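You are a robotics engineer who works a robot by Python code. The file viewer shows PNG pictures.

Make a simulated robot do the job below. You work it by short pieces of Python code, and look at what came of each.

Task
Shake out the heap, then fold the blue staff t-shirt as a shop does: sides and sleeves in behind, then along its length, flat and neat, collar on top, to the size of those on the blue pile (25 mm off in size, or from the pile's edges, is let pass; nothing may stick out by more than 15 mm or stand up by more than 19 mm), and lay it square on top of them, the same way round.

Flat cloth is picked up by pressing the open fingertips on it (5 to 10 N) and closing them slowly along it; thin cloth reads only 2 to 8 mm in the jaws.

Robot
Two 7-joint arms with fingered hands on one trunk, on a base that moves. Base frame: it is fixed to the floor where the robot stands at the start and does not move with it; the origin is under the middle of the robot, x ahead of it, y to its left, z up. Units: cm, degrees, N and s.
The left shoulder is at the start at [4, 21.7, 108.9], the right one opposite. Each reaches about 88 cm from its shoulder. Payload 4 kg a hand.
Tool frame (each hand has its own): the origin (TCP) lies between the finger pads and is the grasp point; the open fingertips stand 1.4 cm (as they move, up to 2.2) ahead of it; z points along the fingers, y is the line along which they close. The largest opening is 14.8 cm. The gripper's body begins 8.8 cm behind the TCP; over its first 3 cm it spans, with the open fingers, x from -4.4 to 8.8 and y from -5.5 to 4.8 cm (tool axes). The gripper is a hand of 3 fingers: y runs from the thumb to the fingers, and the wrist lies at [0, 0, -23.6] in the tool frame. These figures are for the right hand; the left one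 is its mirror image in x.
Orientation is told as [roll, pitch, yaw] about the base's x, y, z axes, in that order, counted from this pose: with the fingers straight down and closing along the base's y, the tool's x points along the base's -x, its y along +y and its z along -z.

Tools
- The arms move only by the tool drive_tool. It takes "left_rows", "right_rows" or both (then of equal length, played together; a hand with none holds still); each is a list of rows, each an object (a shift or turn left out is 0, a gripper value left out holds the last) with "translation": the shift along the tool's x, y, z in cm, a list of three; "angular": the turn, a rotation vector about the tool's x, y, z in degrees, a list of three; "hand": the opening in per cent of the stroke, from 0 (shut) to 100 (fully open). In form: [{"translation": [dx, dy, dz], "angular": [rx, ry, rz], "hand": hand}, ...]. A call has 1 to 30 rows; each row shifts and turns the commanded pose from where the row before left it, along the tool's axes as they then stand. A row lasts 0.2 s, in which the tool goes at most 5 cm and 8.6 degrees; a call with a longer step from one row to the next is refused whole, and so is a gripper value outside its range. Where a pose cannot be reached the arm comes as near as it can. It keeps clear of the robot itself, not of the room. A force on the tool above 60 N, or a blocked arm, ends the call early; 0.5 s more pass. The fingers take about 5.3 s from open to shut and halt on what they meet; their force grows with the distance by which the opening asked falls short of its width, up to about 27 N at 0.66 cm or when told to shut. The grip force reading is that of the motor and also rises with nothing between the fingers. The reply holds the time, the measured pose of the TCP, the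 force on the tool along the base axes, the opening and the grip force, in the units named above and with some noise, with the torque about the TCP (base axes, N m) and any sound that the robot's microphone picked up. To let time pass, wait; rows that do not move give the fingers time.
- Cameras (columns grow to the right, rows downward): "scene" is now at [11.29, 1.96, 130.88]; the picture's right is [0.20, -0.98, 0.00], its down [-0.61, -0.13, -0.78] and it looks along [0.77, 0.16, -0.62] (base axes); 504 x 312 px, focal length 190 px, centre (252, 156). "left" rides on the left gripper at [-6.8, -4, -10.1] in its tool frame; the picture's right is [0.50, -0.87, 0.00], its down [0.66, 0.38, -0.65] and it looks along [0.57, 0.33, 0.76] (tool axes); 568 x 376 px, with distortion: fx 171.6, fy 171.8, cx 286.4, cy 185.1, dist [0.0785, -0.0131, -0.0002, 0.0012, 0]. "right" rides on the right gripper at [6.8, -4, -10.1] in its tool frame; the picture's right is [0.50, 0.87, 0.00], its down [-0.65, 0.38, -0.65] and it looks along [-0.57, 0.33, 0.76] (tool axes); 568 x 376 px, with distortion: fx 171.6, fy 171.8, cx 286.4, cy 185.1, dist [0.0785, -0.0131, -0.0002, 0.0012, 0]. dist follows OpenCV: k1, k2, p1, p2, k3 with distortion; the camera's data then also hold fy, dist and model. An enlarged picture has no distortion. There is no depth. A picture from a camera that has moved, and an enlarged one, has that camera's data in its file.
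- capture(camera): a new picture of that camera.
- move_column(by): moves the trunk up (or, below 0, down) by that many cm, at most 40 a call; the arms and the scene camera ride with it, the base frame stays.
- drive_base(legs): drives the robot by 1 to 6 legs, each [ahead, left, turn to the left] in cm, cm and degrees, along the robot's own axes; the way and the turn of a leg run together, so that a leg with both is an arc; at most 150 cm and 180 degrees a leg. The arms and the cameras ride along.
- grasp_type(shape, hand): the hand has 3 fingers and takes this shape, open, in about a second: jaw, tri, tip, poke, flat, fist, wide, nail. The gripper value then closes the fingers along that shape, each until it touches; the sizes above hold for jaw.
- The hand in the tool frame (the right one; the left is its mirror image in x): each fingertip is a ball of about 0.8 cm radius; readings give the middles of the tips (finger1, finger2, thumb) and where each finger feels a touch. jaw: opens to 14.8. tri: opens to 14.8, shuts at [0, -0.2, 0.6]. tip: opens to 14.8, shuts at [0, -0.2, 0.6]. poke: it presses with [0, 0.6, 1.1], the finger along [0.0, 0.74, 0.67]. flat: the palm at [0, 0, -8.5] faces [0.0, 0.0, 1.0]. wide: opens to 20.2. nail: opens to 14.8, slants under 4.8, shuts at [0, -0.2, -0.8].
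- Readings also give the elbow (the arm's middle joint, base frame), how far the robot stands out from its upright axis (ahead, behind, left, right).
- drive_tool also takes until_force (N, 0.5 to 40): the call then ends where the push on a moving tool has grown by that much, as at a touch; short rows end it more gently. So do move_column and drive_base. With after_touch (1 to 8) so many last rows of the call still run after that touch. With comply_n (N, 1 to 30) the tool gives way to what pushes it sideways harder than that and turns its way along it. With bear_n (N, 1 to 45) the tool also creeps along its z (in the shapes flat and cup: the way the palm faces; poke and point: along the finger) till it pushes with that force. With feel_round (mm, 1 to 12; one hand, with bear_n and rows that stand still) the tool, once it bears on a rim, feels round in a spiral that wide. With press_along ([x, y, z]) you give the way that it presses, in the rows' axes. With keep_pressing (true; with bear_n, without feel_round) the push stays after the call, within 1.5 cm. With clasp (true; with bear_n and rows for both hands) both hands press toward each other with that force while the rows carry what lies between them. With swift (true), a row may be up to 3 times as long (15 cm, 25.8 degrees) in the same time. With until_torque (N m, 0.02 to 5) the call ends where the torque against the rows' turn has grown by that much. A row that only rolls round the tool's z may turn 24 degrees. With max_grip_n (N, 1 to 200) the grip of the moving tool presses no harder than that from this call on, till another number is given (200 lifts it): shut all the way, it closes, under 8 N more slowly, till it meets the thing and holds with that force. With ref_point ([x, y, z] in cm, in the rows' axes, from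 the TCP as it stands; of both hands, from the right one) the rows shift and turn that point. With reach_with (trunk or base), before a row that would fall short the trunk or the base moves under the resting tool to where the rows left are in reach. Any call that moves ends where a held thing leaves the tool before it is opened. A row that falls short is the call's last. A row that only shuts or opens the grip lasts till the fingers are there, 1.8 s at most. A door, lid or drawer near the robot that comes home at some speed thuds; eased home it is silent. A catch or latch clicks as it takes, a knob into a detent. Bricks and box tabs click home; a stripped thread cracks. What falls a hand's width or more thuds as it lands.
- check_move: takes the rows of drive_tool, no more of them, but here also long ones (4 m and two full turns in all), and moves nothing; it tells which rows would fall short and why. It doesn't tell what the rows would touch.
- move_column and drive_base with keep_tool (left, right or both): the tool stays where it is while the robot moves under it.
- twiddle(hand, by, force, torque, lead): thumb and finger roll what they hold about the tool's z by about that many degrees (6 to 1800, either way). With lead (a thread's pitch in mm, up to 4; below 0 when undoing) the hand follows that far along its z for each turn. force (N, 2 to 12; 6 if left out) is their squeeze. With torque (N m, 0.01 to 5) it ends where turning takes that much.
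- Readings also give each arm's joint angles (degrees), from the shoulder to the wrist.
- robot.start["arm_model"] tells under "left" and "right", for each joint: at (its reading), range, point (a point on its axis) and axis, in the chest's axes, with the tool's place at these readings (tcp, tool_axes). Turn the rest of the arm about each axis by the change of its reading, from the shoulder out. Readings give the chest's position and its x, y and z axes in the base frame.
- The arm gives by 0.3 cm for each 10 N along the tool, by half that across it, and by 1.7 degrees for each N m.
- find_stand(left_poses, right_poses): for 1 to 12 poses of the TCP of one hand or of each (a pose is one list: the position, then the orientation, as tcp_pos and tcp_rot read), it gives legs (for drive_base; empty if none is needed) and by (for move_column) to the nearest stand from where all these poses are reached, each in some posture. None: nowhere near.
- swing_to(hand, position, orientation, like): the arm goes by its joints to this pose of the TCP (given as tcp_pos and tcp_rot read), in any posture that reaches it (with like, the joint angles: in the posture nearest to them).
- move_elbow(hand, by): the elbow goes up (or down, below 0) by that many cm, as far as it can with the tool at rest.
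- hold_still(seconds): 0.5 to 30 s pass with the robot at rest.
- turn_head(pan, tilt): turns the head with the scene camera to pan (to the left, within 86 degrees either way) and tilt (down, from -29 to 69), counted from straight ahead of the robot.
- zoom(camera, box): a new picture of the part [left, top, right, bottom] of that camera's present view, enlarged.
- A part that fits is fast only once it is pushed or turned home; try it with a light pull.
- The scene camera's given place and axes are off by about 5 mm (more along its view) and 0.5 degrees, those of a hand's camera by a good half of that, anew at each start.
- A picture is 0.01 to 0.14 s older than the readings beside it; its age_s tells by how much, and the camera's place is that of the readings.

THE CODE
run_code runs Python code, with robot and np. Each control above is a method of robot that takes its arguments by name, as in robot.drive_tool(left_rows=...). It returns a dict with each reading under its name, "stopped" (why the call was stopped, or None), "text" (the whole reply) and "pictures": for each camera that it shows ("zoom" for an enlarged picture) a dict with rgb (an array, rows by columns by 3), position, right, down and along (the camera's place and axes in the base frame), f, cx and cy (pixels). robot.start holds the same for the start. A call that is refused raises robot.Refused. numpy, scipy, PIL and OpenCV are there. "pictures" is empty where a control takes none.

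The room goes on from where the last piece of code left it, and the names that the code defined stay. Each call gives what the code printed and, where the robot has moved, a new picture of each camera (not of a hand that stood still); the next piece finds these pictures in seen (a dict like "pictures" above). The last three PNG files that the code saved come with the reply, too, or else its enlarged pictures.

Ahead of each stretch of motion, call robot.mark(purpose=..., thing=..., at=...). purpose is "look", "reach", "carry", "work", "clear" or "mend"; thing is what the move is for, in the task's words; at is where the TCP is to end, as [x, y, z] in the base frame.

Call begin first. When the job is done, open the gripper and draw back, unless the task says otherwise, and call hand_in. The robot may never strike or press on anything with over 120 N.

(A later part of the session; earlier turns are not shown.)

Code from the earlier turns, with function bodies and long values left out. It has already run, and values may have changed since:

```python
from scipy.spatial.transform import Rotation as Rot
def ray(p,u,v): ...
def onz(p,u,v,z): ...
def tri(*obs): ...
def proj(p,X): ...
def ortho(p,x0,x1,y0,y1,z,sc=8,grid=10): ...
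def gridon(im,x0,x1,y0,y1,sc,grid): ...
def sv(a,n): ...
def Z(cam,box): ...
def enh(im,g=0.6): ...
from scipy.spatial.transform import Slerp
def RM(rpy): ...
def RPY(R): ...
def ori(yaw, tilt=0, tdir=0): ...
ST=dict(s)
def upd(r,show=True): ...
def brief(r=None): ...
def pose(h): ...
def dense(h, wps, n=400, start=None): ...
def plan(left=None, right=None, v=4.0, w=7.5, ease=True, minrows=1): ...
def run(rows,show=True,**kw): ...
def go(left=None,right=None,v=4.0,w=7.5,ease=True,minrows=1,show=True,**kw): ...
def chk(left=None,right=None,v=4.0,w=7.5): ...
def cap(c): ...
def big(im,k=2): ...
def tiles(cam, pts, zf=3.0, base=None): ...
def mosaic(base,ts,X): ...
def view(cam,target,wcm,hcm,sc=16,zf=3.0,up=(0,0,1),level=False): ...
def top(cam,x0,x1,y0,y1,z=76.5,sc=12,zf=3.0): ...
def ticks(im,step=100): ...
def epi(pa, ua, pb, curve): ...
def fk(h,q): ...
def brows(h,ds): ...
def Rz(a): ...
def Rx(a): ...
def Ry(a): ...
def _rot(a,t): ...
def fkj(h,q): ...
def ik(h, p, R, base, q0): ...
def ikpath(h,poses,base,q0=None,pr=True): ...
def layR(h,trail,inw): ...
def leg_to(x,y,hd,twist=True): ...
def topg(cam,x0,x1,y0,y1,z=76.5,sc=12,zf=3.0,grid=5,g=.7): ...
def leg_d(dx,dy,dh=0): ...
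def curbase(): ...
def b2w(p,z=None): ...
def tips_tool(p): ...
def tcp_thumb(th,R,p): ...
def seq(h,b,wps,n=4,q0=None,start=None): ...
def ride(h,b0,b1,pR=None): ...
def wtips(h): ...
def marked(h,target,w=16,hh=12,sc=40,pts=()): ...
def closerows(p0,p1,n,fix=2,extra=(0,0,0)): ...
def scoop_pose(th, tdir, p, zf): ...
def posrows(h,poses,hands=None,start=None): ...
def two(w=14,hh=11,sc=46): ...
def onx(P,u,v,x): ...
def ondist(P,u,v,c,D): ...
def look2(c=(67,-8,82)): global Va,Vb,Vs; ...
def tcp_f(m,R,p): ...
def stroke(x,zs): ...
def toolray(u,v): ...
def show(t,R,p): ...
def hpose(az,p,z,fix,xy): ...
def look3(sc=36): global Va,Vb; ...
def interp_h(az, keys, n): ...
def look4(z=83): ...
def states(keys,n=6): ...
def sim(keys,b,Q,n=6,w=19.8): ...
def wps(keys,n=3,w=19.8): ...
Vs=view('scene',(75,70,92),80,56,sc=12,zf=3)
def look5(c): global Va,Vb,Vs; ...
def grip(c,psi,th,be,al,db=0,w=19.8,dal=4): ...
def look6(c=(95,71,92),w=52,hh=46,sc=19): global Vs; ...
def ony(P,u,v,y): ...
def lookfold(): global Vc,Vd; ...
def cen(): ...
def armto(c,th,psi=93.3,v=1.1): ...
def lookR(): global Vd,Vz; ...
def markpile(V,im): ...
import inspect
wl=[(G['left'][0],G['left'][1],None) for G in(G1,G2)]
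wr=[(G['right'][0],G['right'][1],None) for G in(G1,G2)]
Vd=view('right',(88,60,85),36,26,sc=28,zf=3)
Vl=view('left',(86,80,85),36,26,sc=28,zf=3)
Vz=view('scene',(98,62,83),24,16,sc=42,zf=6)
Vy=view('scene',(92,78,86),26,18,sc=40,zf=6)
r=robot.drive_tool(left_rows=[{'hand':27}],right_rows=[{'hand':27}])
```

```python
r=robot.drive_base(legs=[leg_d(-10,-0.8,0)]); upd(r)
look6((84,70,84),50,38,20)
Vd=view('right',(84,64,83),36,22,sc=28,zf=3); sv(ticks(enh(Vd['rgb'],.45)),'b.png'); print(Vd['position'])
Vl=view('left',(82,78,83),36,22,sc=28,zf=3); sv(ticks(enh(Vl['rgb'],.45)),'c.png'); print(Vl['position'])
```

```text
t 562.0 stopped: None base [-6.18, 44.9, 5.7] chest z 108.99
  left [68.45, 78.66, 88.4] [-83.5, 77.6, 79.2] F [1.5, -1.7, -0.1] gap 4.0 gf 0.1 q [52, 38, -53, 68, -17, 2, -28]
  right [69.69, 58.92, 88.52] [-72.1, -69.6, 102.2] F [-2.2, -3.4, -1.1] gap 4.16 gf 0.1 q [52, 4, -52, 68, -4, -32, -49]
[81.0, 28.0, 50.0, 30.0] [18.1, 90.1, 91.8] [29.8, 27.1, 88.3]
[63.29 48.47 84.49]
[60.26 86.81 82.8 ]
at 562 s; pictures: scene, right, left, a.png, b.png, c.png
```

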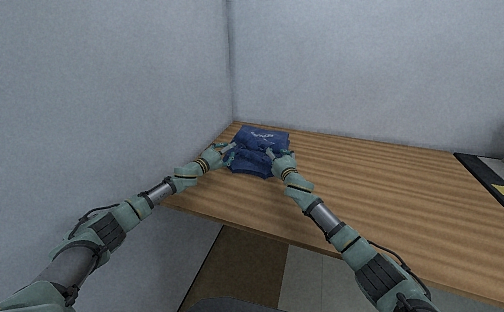

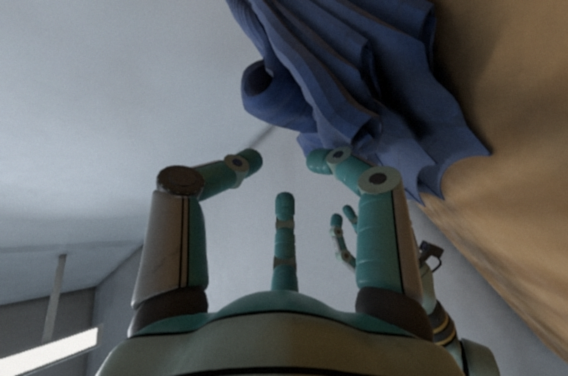

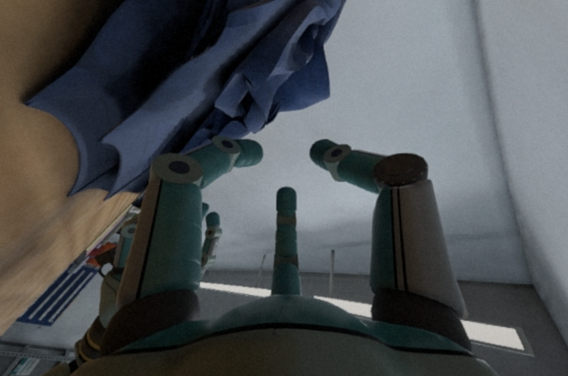

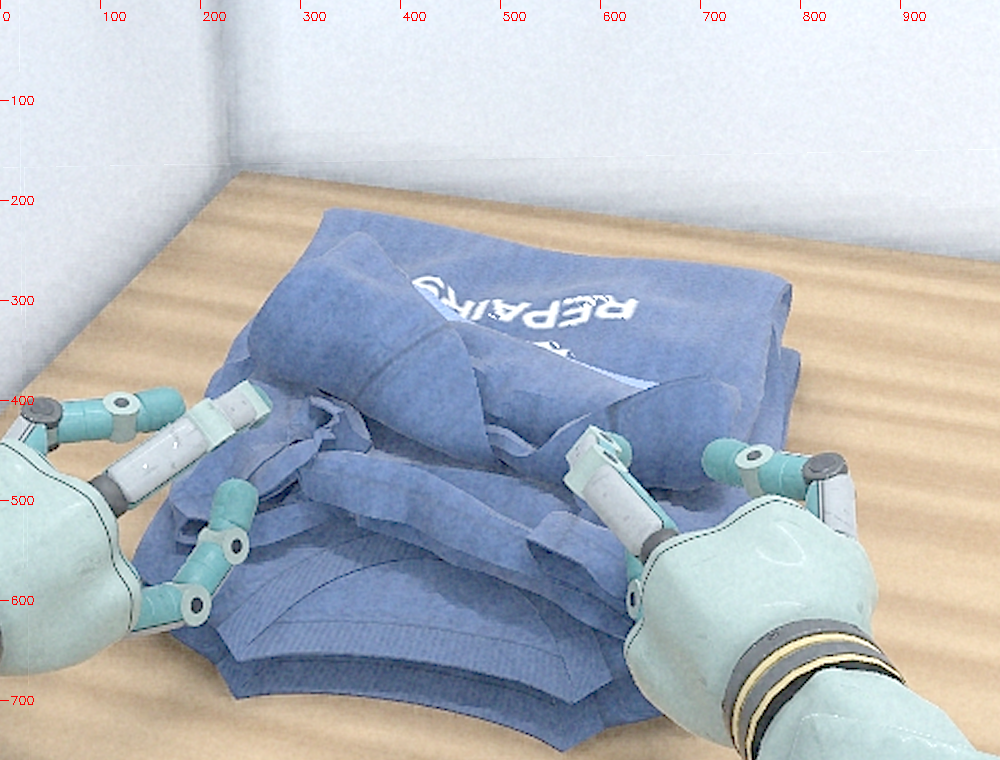

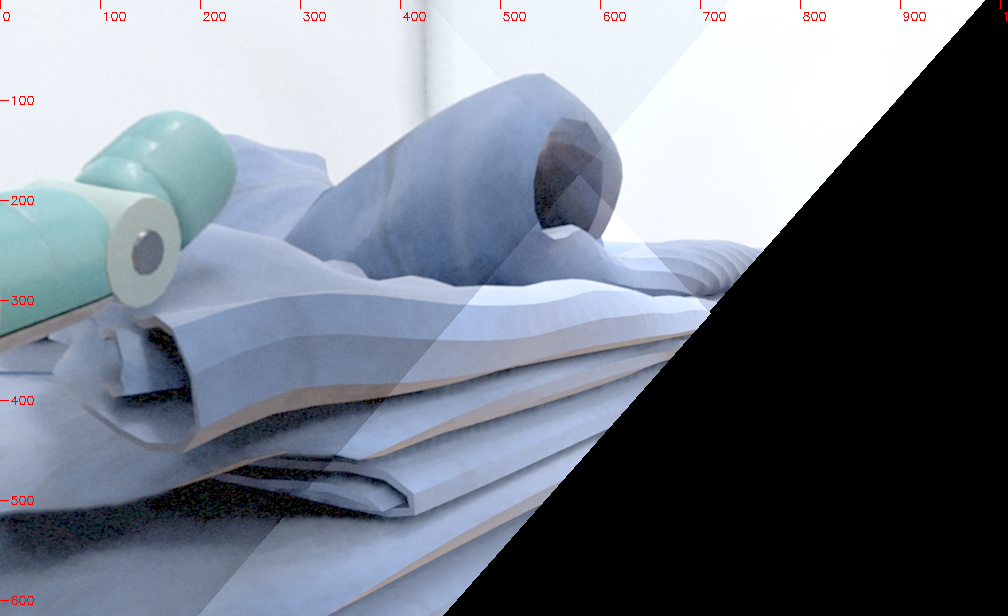

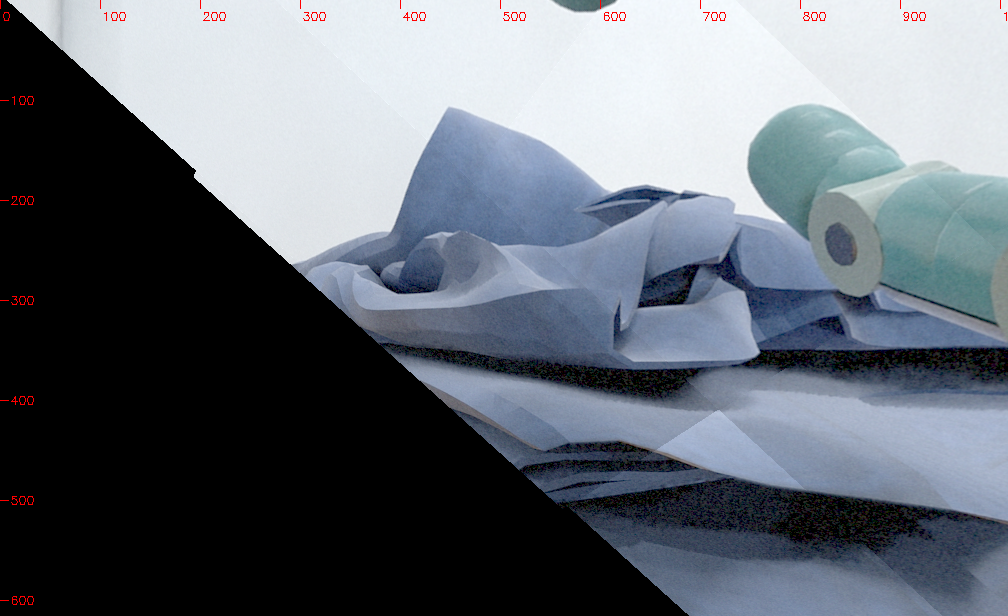

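```python
def simp(h,wp,b,q,n=5,start=None):
    p0,R0_=pose(h) if start is None else start
    for (p1,R1) in wp:
        sl=Slerp([0,1],Rot.from_matrix([R0_,R1]))
        for s in np.linspace(0,1,n+1)[1:]:
            p=p0+(np.array(p1,float)-p0)*s; R=sl(s).as_matrix()
            q,e,d,cl=ik(h,p,R,b,q); _,_,P=fk(h,q); Wp=(Rz(b[2])@(P+[0.5,0,0]).T).T+[b[0],b[1],b[3]]
            print(h[0],np.round(p).tolist(),'e%.1f r%.0f c%.0f'%(e,d,cl),np.round(q).astype(int).tolist(),'elb',np.round(Wp[3]).tolist(),'wr',np.round(Wp[5]).tolist())
        p0,R0_=np.array(p1,float),R1
    return q
B0=curbase(); B1=(14.2,44,20,109)
def rel(p,R,Bfrom,Bto):
    Rr=Rz(Bto[2]-Bfrom[2]); return Rr@(np.array(p,float)-[Bfrom[0],Bfrom[1],Bfrom[3]])+[Bto[0],Bto[1],Bto[3]],Rr@R
PL=((68,80,99),ori(-10,15,0)); PR=((68,57,99),ori(35,15,35))
tl=rel(*PL,B1,B0); tr=rel(*PR,B1,B0); print(tl[0],tr[0])
ql=simp('left',[tl],B0,np.array(ST['left_joint angles']))
qr=simp('right',[tr],B0,np.array(ST['right_joint angles']))
r=chk(left=[(tl[0],tl[1],30)],right=[(tr[0],tr[1],30)])
```

```text
[54.85 66.5  98.99] [49.16 44.21 98.99]
l [66.0, 76.0, 91.0] e0.0 r59 c14 [63, 43, -66, 61, -34, 33, -45] elb [19.0, 92.0, 97.0] wr [47.0, 90.0, 94.0]
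l [63.0, 74.0, 93.0] e0.0 r60 c15 [77, 42, -77, 55, -52, 58, -63] elb [22.0, 92.0, 103.0] wr [50.0, 91.0, 101.0]
l [60.0, 71.0, 95.0] e0.0 r60 c16 [90, 37, -88, 54, -70, 75, -80] elb [24.0, 90.0, 109.0] wr [52.0, 87.0, 110.0]
l [58.0, 69.0, 97.0] e0.0 r58 c15 [102, 33, -98, 62, -87, 85, -92] elb [26.0, 87.0, 115.0] wr [52.0, 79.0, 118.0]
l [55.0, 66.0, 99.0] e0.0 r55 c13 [112, 27, -107, 76, -102, 90, -100] elb [26.0, 84.0, 121.0] wr [49.0, 68.0, 122.0]
r [66.0, 56.0, 91.0] e0.0 r52 c3 [55, 8, -52, 84, 24, -64, -46] elb [31.0, 24.0, 90.0] wr [46.0, 46.0, 99.0]
r [61.0, 53.0, 93.0] e0.0 r49 c3 [58, 8, -47, 94, 46, -95, -37] elb [32.0, 24.0, 91.0] wr [43.0, 45.0, 106.0]
r [57.0, 50.0, 95.0] e0.0 r47 c4 [63, 7, -42, 98, 71, -126, -19] elb [34.0, 25.0, 94.0] wr [42.0, 44.0, 112.0]
r [53.0, 47.0, 97.0] e0.0 r48 c8 [74, 12, -50, 97, 105, -142, 7] elb [36.0, 22.0, 101.0] wr [43.0, 43.0, 118.0]
r [49.0, 44.0, 99.0] e0.0 r49 c13 [89, 19, -65, 93, 128, -136, 15] elb [36.0, 18.0, 110.0] wr [43.0, 42.0, 122.0]
26 rows: every row is in reach
left fingertips at the last pose, as now bent (base frame): [[57.7, 66.8, 99.1], [53.5, 68.7, 97.8], [53.9, 63.9, 98.2]]
right fingertips at the last pose, as now bent (base frame): [[46.7, 44.7, 97.7], [51.0, 46.4, 99.0], [50.3, 41.6, 98.4]]
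at 562 s; pictures: scene
```

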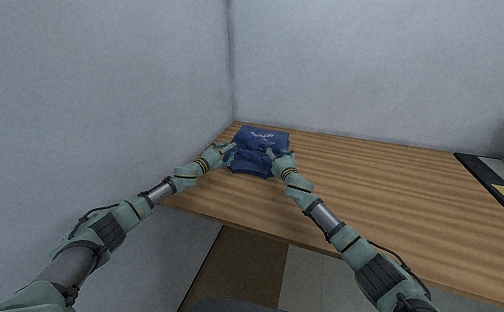

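```python
def sl(Ra,Rb,s): return Slerp([0,1],Rot.from_matrix([Ra,Rb]))(s).as_matrix()
pl,Rl=pose('left'); pr,Rr_=pose('right')
wl=[((69,73,93),sl(Rl,tl[1],.06)),((66,66,97),sl(Rl,tl[1],.35)),(tl[0],tl[1])]
wr=[((68,54,93),sl(Rr_,tr[1],.1)),((63,48,97),sl(Rr_,tr[1],.42)),(tr[0],tr[1])]
ql=simp('left',wl,B0,np.array(ST['left_joint angles']),n=3)
qr=simp('right',wr,B0,np.array(ST['right_joint angles']),n=3)
wl=[(a,b,None) for a,b in wl]; wr=[(a,b,None) for a,b in wr]
r=chk(left=wl,right=wr)
```

```text
l [69.0, 77.0, 90.0] e0.0 r57 c12 [54, 38, -57, 68, -17, 3, -28] elb [19.0, 90.0, 93.0] wr [46.0, 85.0, 91.0]
l [69.0, 75.0, 91.0] e0.0 r56 c12 [58, 39, -62, 70, -17, 2, -27] elb [20.0, 90.0, 95.0] wr [47.0, 83.0, 92.0]
l [69.0, 73.0, 93.0] e0.0 r56 c13 [62, 39, -66, 71, -17, 2, -26] elb [21.0, 90.0, 96.0] wr [47.0, 82.0, 94.0]
l [68.0, 71.0, 94.0] e0.0 r57 c14 [69, 40, -75, 69, -24, 14, -33] elb [22.0, 91.0, 99.0] wr [48.0, 83.0, 97.0]
l [67.0, 68.0, 96.0] e0.0 r57 c14 [76, 40, -82, 66, -32, 26, -39] elb [23.0, 91.0, 103.0] wr [50.0, 84.0, 100.0]
l [66.0, 66.0, 97.0] e0.0 r58 c15 [83, 37, -87, 62, -41, 39, -46] elb [24.0, 89.0, 106.0] wr [51.0, 83.0, 104.0]
l [62.0, 66.0, 98.0] e0.0 r60 c15 [95, 33, -96, 55, -59, 67, -71] elb [26.0, 87.0, 112.0] wr [53.0, 83.0, 112.0]
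l [59.0, 66.0, 98.0] e0.0 r59 c14 [106, 29, -105, 59, -77, 81, -90] elb [26.0, 85.0, 117.0] wr [53.0, 77.0, 119.0]
l [55.0, 66.0, 99.0] e0.0 r55 c13 [115, 26, -113, 76, -96, 85, -99] elb [25.0, 83.0, 123.0] wr [49.0, 68.0, 122.0]
r [69.0, 57.0, 90.0] e0.0 r56 c2 [54, 6, -53, 72, 4, -39, -49] elb [31.0, 25.0, 89.0] wr [49.0, 46.0, 93.0]
r [69.0, 56.0, 92.0] e0.0 r54 c3 [55, 9, -54, 77, 12, -46, -49] elb [31.0, 23.0, 90.0] wr [48.0, 45.0, 96.0]
r [68.0, 54.0, 93.0] e0.0 r53 c4 [57, 12, -54, 82, 19, -52, -49] elb [32.0, 22.0, 91.0] wr [48.0, 43.0, 98.0]
r [66.0, 52.0, 94.0] e0.0 r51 c5 [59, 14, -53, 89, 33, -68, -46] elb [32.0, 20.0, 92.0] wr [46.0, 42.0, 102.0]
r [65.0, 50.0, 96.0] e0.0 r49 c6 [62, 15, -51, 93, 45, -83, -41] elb [33.0, 20.0, 94.0] wr [46.0, 41.0, 107.0]
r [63.0, 48.0, 97.0] e0.0 r48 c7 [65, 16, -49, 95, 58, -97, -35] elb [34.0, 19.0, 96.0] wr [45.0, 40.0, 110.0]
r [58.0, 47.0, 98.0] e0.0 r47 c9 [72, 16, -50, 97, 81, -119, -16] elb [35.0, 19.0, 100.0] wr [44.0, 41.0, 115.0]
r [54.0, 45.0, 98.0] e0.0 r48 c12 [82, 18, -59, 96, 106, -129, 2] elb [36.0, 18.0, 106.0] wr [43.0, 42.0, 119.0]
r [49.0, 44.0, 99.0] e0.0 r49 c13 [93, 20, -70, 93, 127, -128, 11] elb [36.0, 17.0, 112.0] wr [43.0, 42.0, 122.0]
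26 rows: every row is in reach
left fingertips at the last pose, as now bent (base frame): [[57.7, 66.7, 99.1], [53.5, 68.7, 97.8], [53.9, 63.9, 98.2]]
right fingertips at the last pose, as now bent (base frame): [[46.7, 44.8, 97.7], [51.0, 46.4, 99.0], [50.3, 41.6, 98.4]]
at 562 s; pictures: scene
```

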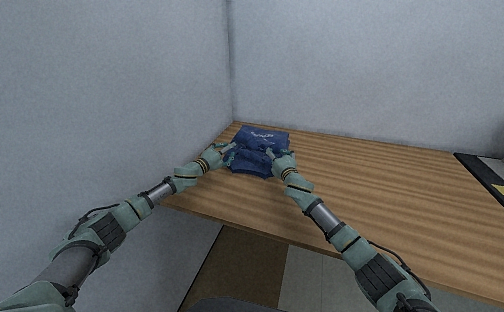

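```python
robot.mark(purpose='reach',thing='blue staff t-shirt',at=[68,57,99])
r=robot.drive_base(legs=[leg_d(0,-6,0)]); upd(r,False)
B0=curbase(); B1=(14.0,43,20,109)
tl=rel(*PL,B1,B0); tr=rel(*PR,B1,B0)
pl,Rl=pose('left'); pr,Rr_=pose('right')
wl=[(pl+[-1,-4,5],sl(Rl,tl[1],.12),None),(tl[0],tl[1],30)]
wr=[(pr+[-3,-4,5],sl(Rr_,tr[1],.15),None),(tr[0],tr[1],30)]
r=chk(left=wl,right=wr)
if 'fall short' not in r['text']:
    go(left=wl,right=wr); print(ST['left_elbow'],ST['right_elbow'],ST['stands out'])
```

```text
26 rows: every row is in reach
left fingertips at the last pose, as now bent (base frame): [[57.5, 62.2, 99.1], [53.3, 64.1, 97.8], [53.8, 59.3, 98.2]]
right fingertips at the last pose, as now bent (base frame): [[46.5, 40.2, 97.7], [50.9, 41.9, 99.0], [50.2, 37.1, 98.4]]
t 570.5 stopped: None base [-6.73, 39.43, 5.8] chest z 108.97
  left [54.73, 61.88, 98.97] [2.6, -14.7, -24.5] F [0.7, -0.7, 0.3] gap 4.37 gf 0.1 q [118, 26, -117, 76, -92, 82, -99]
  right [49.04, 39.74, 98.93] [-0.1, -15.0, 20.6] F [-0.7, -1.0, -0.1] gap 4.55 gf 0.0 q [89, 18, -64, 94, 130, -138, 18]
[24.5, 77.9, 124.0] [36.1, 13.2, 109.8] [69.0, 28.0, 43.0, 38.0]
at 570 s; pictures: scene, right, left
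```

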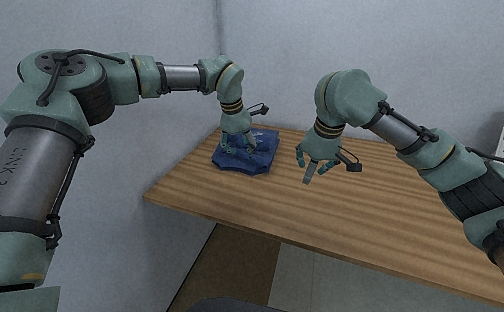

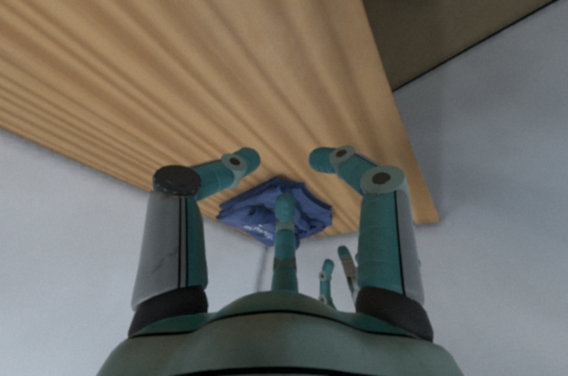

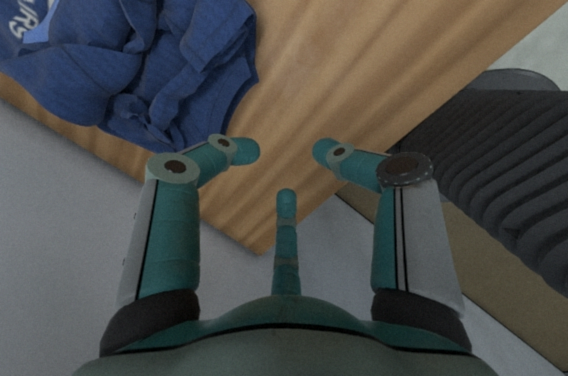

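```python
r=robot.drive_base(legs=[leg_to(13.8,43,20)]); upd(r); print(ST['left_elbow'],ST['right_elbow'])
sv(topg('left',60,106,50,92,z=83,sc=22,zf=3,grid=2,g=.55),'a.png')
sv(topg('right',60,106,50,92,z=83,sc=22,zf=3,grid=2,g=.55),'b.png')
sv(topg('scene',60,106,50,92,z=83,sc=22,zf=6,grid=2,g=.55),'c.png')
for c in('left','right','scene'): print(cap(c)['position'])
```

```text
t 573.1 stopped: None base [13.62, 42.67, 20.1] chest z 108.97
  left [67.46, 79.67, 98.97] [2.7, -14.7, -10.3] F [0.9, -0.6, 0.2] gap 4.37 gf 0.0 q [118, 26, -117, 76, -92, 82, -99]
  right [67.29, 56.73, 98.96] [-0.1, -15.1, 34.8] F [-0.9, -1.3, -1.1] gap 4.55 gf 0.0 q [89, 18, -64, 94, 130, -138, 19]
[34.2, 87.8, 123.9] [61.4, 27.9, 109.8]
[ 70.76  74.61 110.33]
[ 61.92  48.19 106.97]
[ 23.93  48.78 131.73]
at 573 s; pictures: scene, right, left, a.png, b.png, c.png
```

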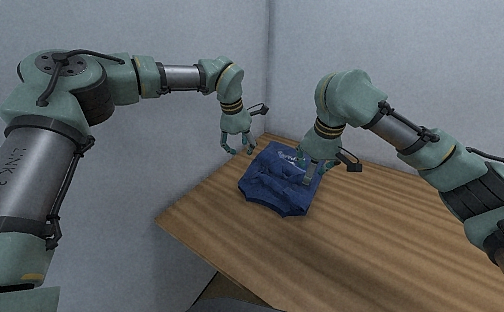

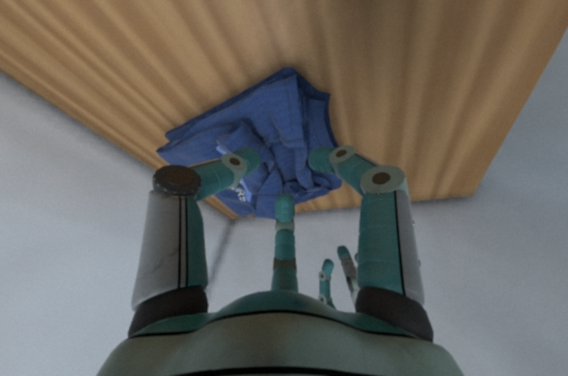

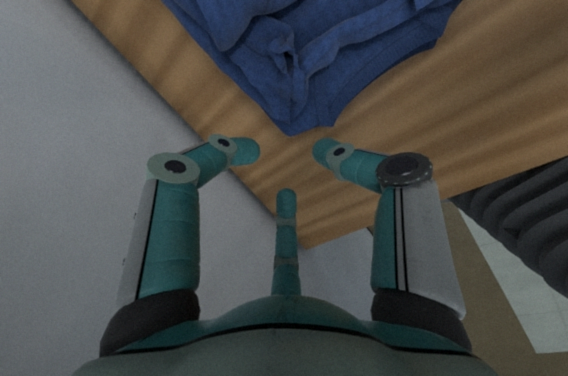

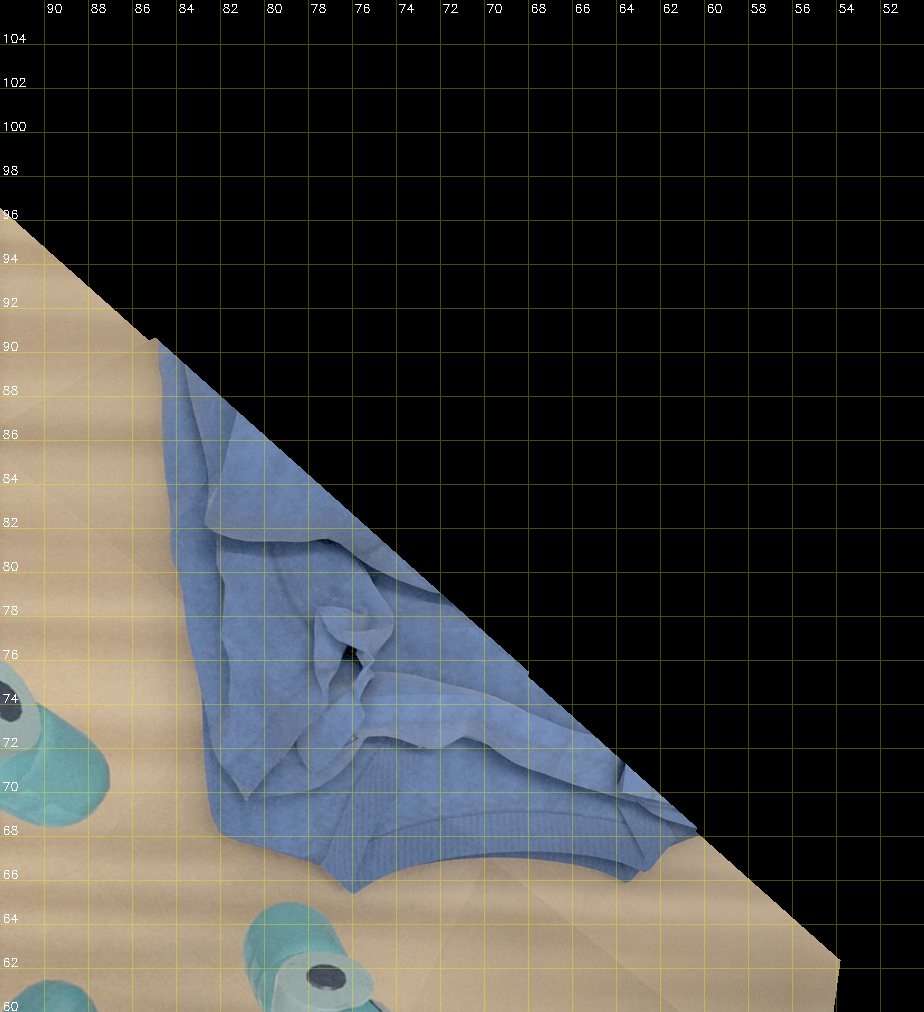

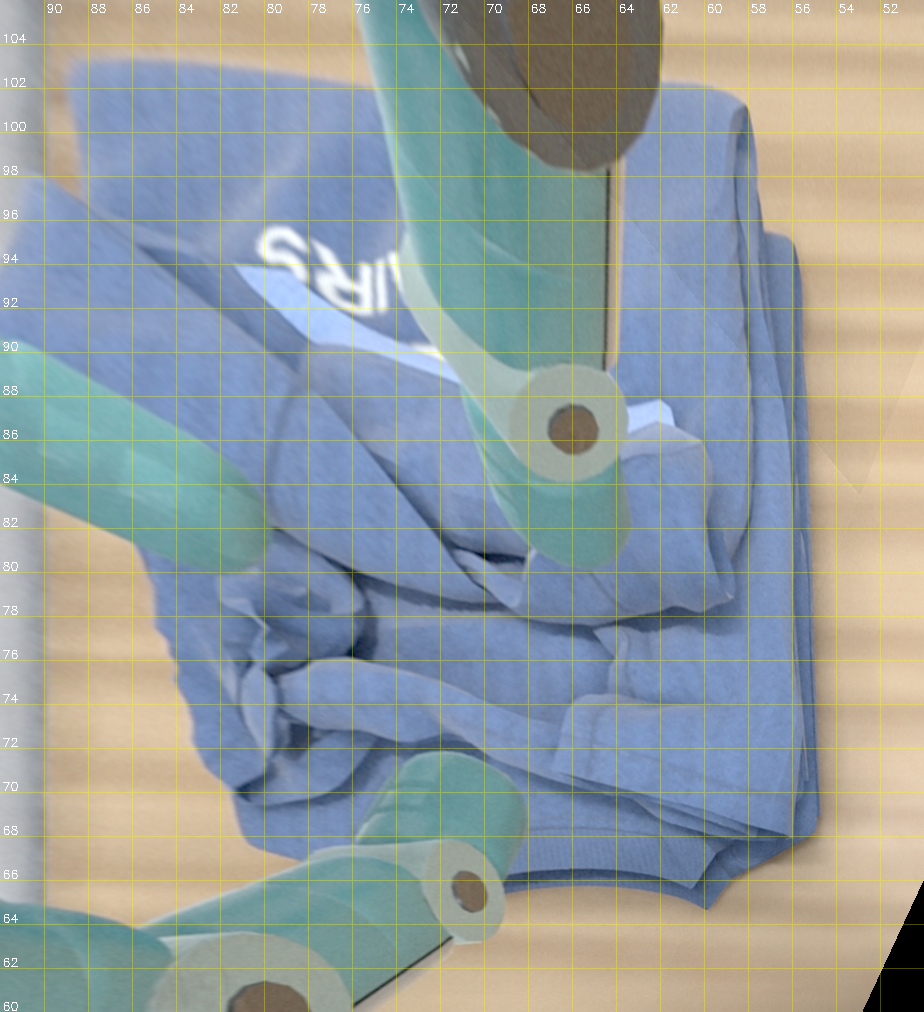

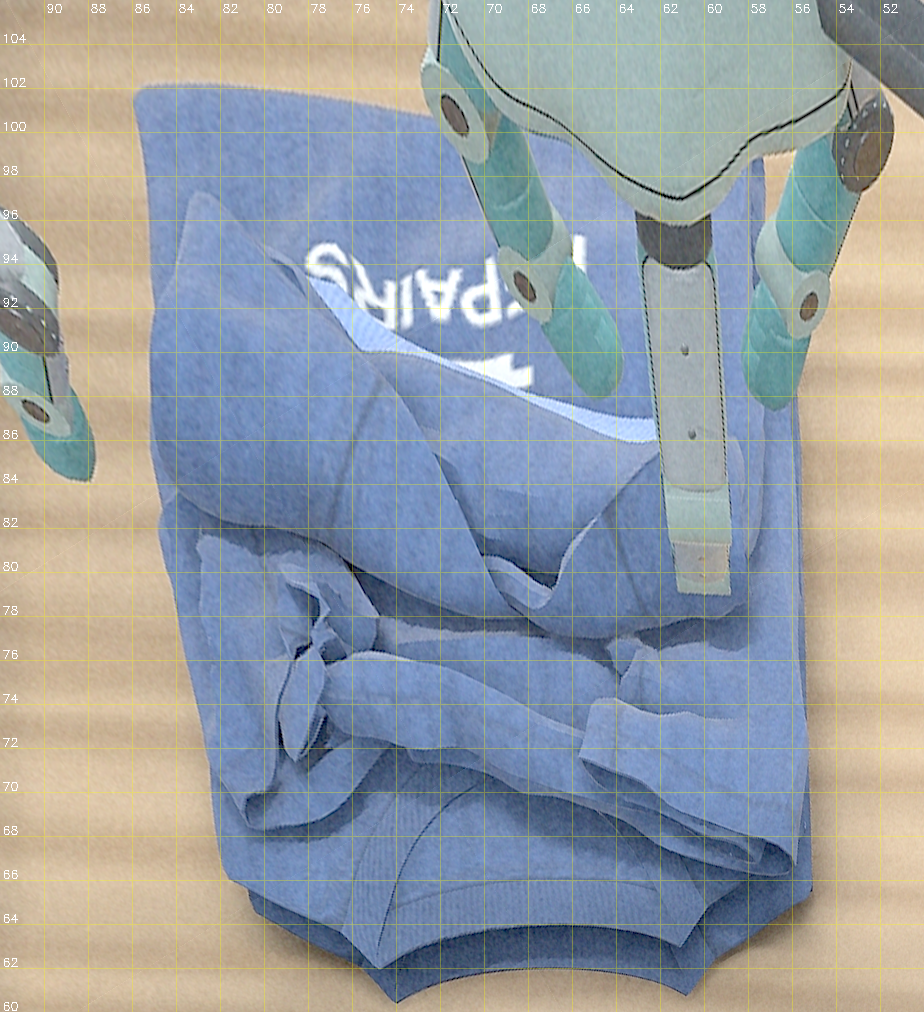

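```python
Vl=view('left',(76,75,83),26,24,sc=40,zf=5,up=(1,0,0)); sv(ticks(enh(Vl['rgb'],.5)),'a.png')
Vs=view('scene',(77,71,83),34,22,sc=30,zf=6); sv(ticks(enh(Vs['rgb'],.5)),'b.png')
Vr=view('right',(78,70,83),36,26,sc=28,zf=5); sv(ticks(enh(Vr['rgb'],.5)),'c.png')
```

```text
at 573 s; pictures: a.png, b.png, c.png
```

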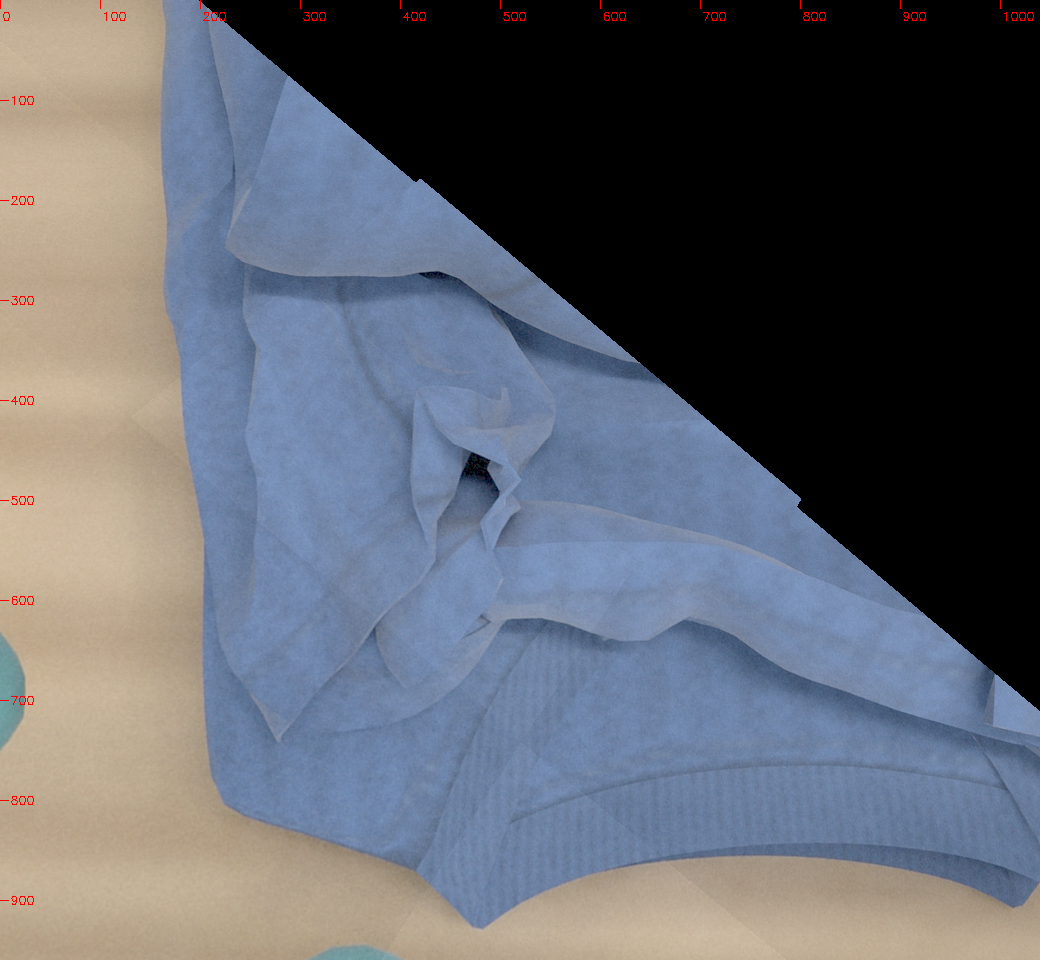

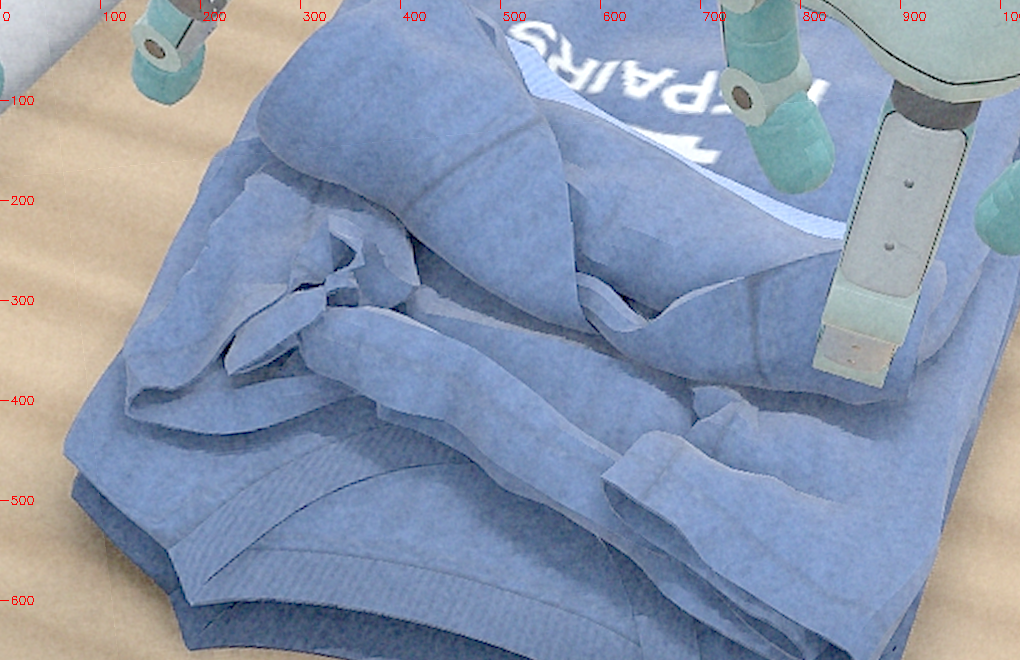

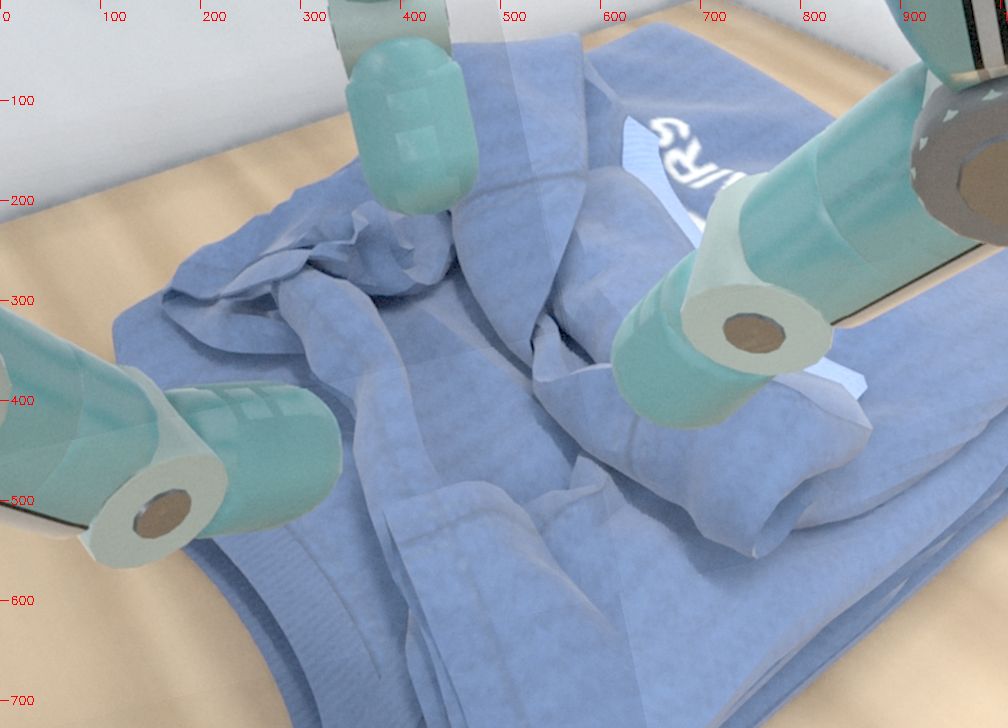

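```python
pts={'hemL':((Vl,280,740),(Vs,128,392),(Vr,165,292)),
'crum':((Vl,417,395),(Vs,330,215),(Vr,355,215)),
'flapR':((Vl,993,725),(Vs,604,478),(Vr,388,492)),
'jag':((Vl,520,480),(Vs,362,252),(Vr,352,245)),
'low':((Vl,405,688),(Vs,228,372),(Vr,238,278)),
'pileLcollar':((Vl,480,927),(Vs,192,604)),
'pileLsh':((Vl,222,803),(Vs,64,452),(Vr,114,328)),
'bulge':((Vl,553,420),(Vs,418,285),(Vr,447,272)),
'loopL':((Vl,227,247),(Vs,258,120)),
'crumR':((Vs,693,390),(Vr,580,457)),
'collarL':((Vs,503,30),(Vr,627,116)),
'V':((Vs,580,272),(Vr,540,315)),
}
for k,o in pts.items():
    X,e=tri(*o); print(k,np.round(X,1),e)
Vs2=view('scene',(86,74,85),30,24,sc=34,zf=6); sv(ticks(enh(Vs2['rgb'],.5)),'a.png')
Vl2=view('left',(76,77,84),10,10,sc=90,zf=6,up=(1,0,0)); sv(ticks(enh(Vl2['rgb'],.5)),'b.png')
Vs3=view('scene',(76,77,84),13,10,sc=75,zf=6); sv(ticks(enh(Vs3['rgb'],.5)),'c.png')
```

```text
hemL [69.7 81.  83. ] [0.25, 0.31, 0.25]
crum [77.  77.4 85.9] [0.44, 0.04, 0.41]
flapR [70.  64.9 85.4] [0.22, 0.57, 0.54]
jag [75.2 75.2 86.4] [0.27, 0.24, 0.03]
low [71.1 77.9 84.4] [0.33, 0.68, 0.84]
pileLcollar [64.7 76.3 79.7] [0.24, 0.24]
pileLsh [67.9 82.8 81. ] [0.18, 0.16, 0.06]
bulge [77.7 74.3 84. ] [0.37, 0.56, 0.87]
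loopL [80.8 82.  86.1] [0.22, 0.22]
crumR [77.1 64.7 82.8] [0.32, 0.32]
collarL [89.  76.3 86.5] [0.12, 0.12]
V [79.  69.4 84.8] [0.27, 0.27]
at 573 s; pictures: a.png, b.png, c.png
```

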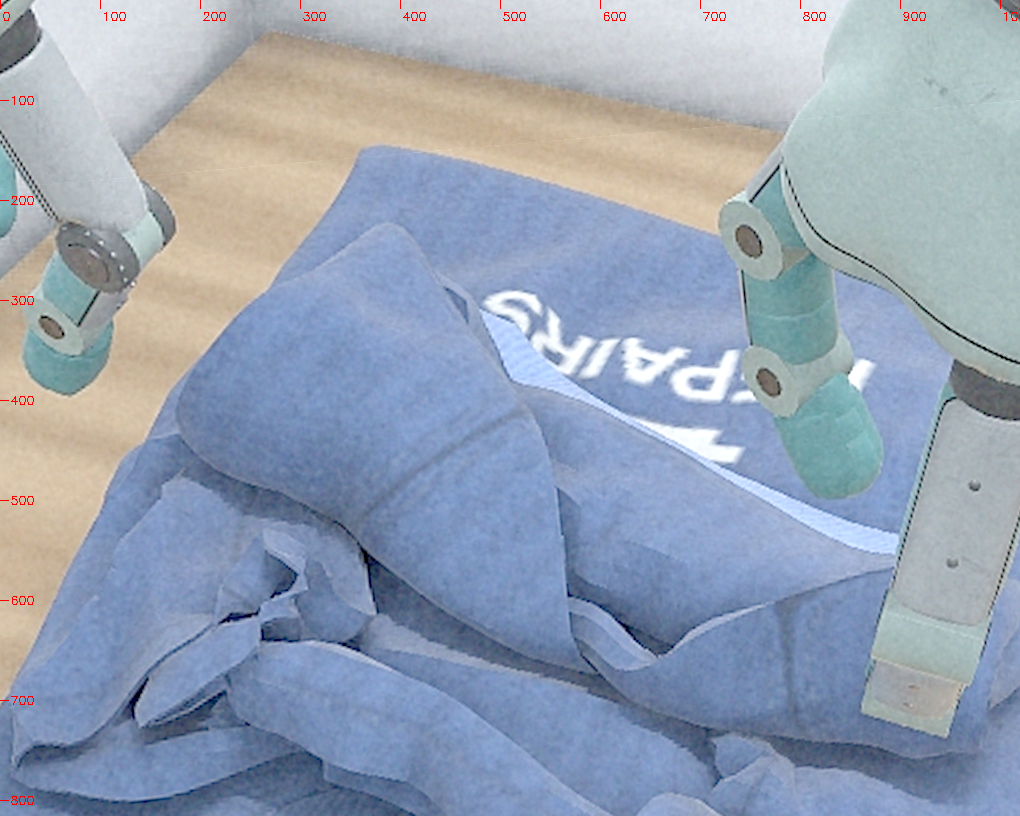

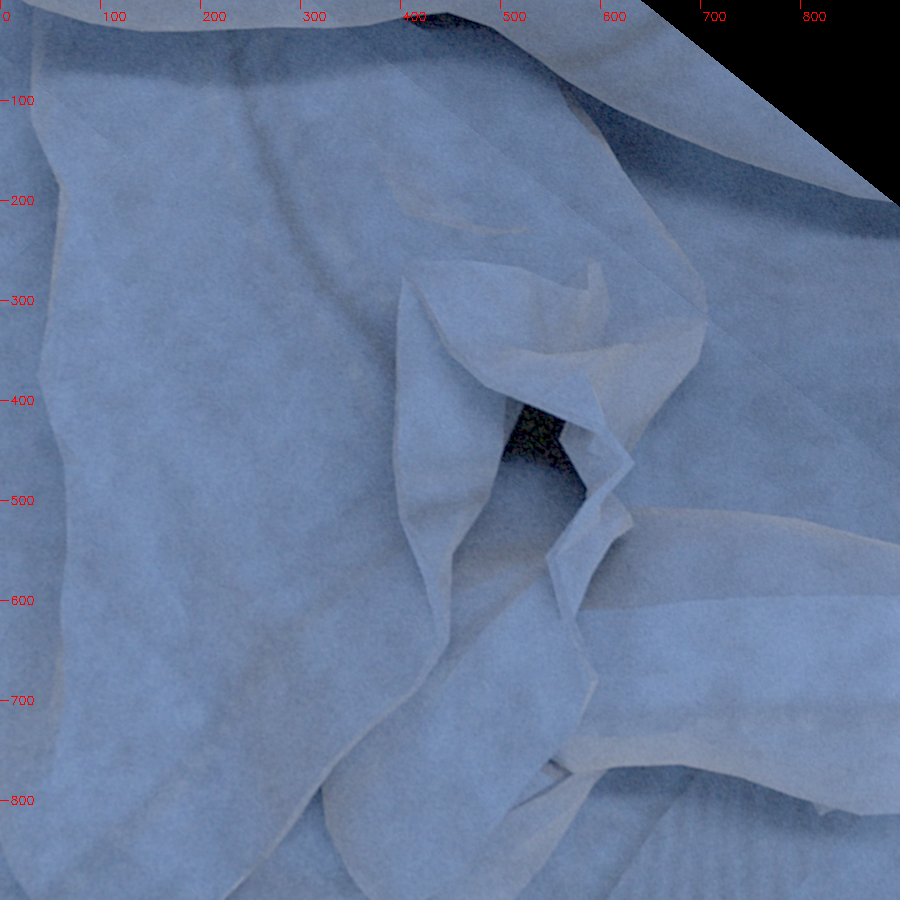

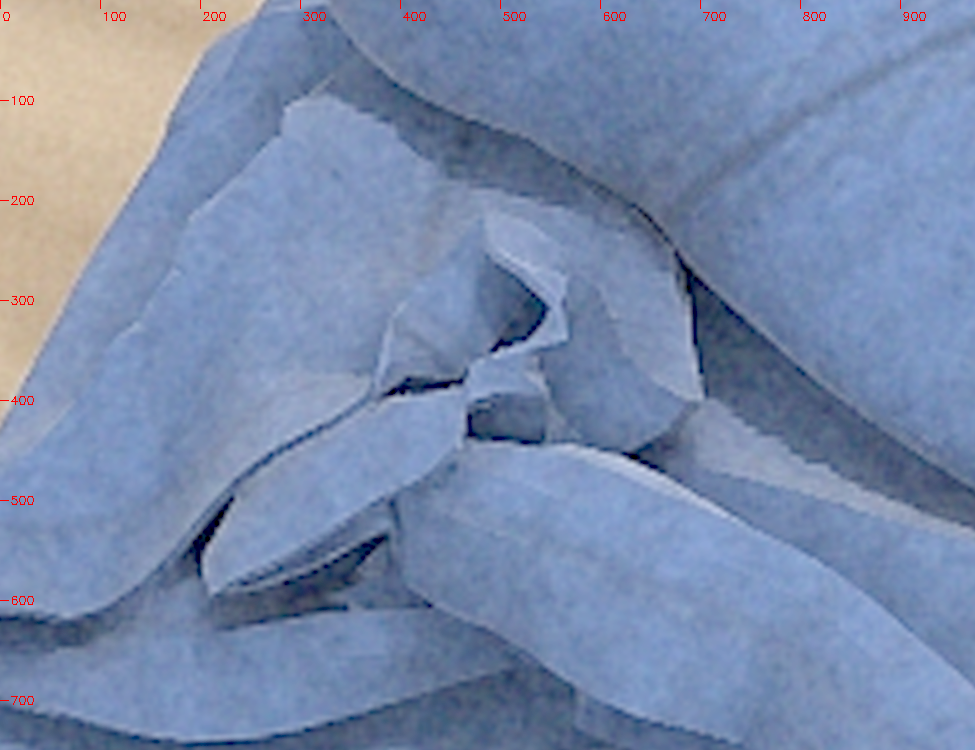

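```python
Rp=ori(-5,14,0); p=32
tc=np.array([76.1,77.0,85.3])-0.6*Rp[:,2]
print(np.round(tc+tips_tool(p)@Rp.T,1))
wl=[(tc+[-1,0.3,6],Rp,p),(tc,Rp,p)]
_=simp('left',[(a,b) for a,b,c in wl],curbase(),np.array(ST['left_joint angles']),n=2)
r=chk(left=wl,v=2.5)
```

```text
[[73.6 78.8 84.7]
 [78.9 78.3 86. ]
 [75.8 73.8 85.2]]
l [71.0, 78.0, 95.0] e0.0 r58 c12 [110, 20, -115, 64, -94, 83, -101] elb [38.0, 85.0, 120.0] wr [65.0, 78.0, 118.0]
l [75.0, 77.0, 92.0] e0.0 r61 c11 [103, 12, -112, 50, -95, 84, -105] elb [42.0, 81.0, 116.0] wr [69.0, 77.0, 115.0]
l [75.0, 77.0, 89.0] e0.0 r61 c11 [99, 12, -110, 49, -98, 82, -104] elb [42.0, 81.0, 114.0] wr [70.0, 77.0, 112.0]
l [76.0, 77.0, 86.0] e0.0 r62 c11 [96, 11, -109, 46, -100, 81, -104] elb [43.0, 81.0, 112.0] wr [70.0, 77.0, 109.0]
9 rows: every row is in reach
left fingertips at the last pose, as now bent (base frame): [[78.8, 78.3, 85.9], [73.8, 78.7, 84.7], [75.9, 74.0, 85.2]]
at 573 s; pictures: scene
```

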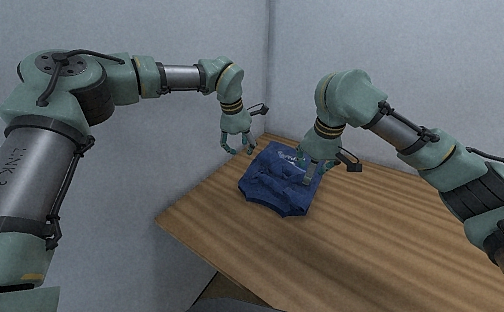

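```python
robot.mark(purpose='mend',thing='blue staff t-shirt (crumpled hem corner)',at=tc.round(1).tolist())
go(left=wl,v=2.5); print(ST['left_elbow'])
def lk(t=(76,75,84),w=24,h=18,sc=42,n='a.png',cam='scene',zf=6,up=(0,0,1),g=.5):
    V=view(cam,t,w,h,sc=sc,zf=zf,up=up); sv(ticks(enh(V['rgb'],g)),n); return V
Vs=lk(); Vl=lk((75,76,84),16,14,60,'b.png','left',3,(1,0,0))
```

```text
t 576.4 stopped: None base [13.62, 42.67, 20.1] chest z 108.97
  left [75.99, 77.04, 85.8] [1.1, -13.9, -5.3] F [0.8, -0.9, 0.4] gap 4.72 gf 0.1 q [100, 11, -116, 50, -92, 76, -101]
  right [67.36, 56.71, 98.92] [-0.1, -15.0, 34.8] F [-0.1, -0.8, -0.9] gap 4.55 gf 0.0 q [89, 18, -64, 94, 130, -138, 19]
[42.5, 81.0, 113.8]
at 577 s; pictures: scene, left, a.png, b.png
```

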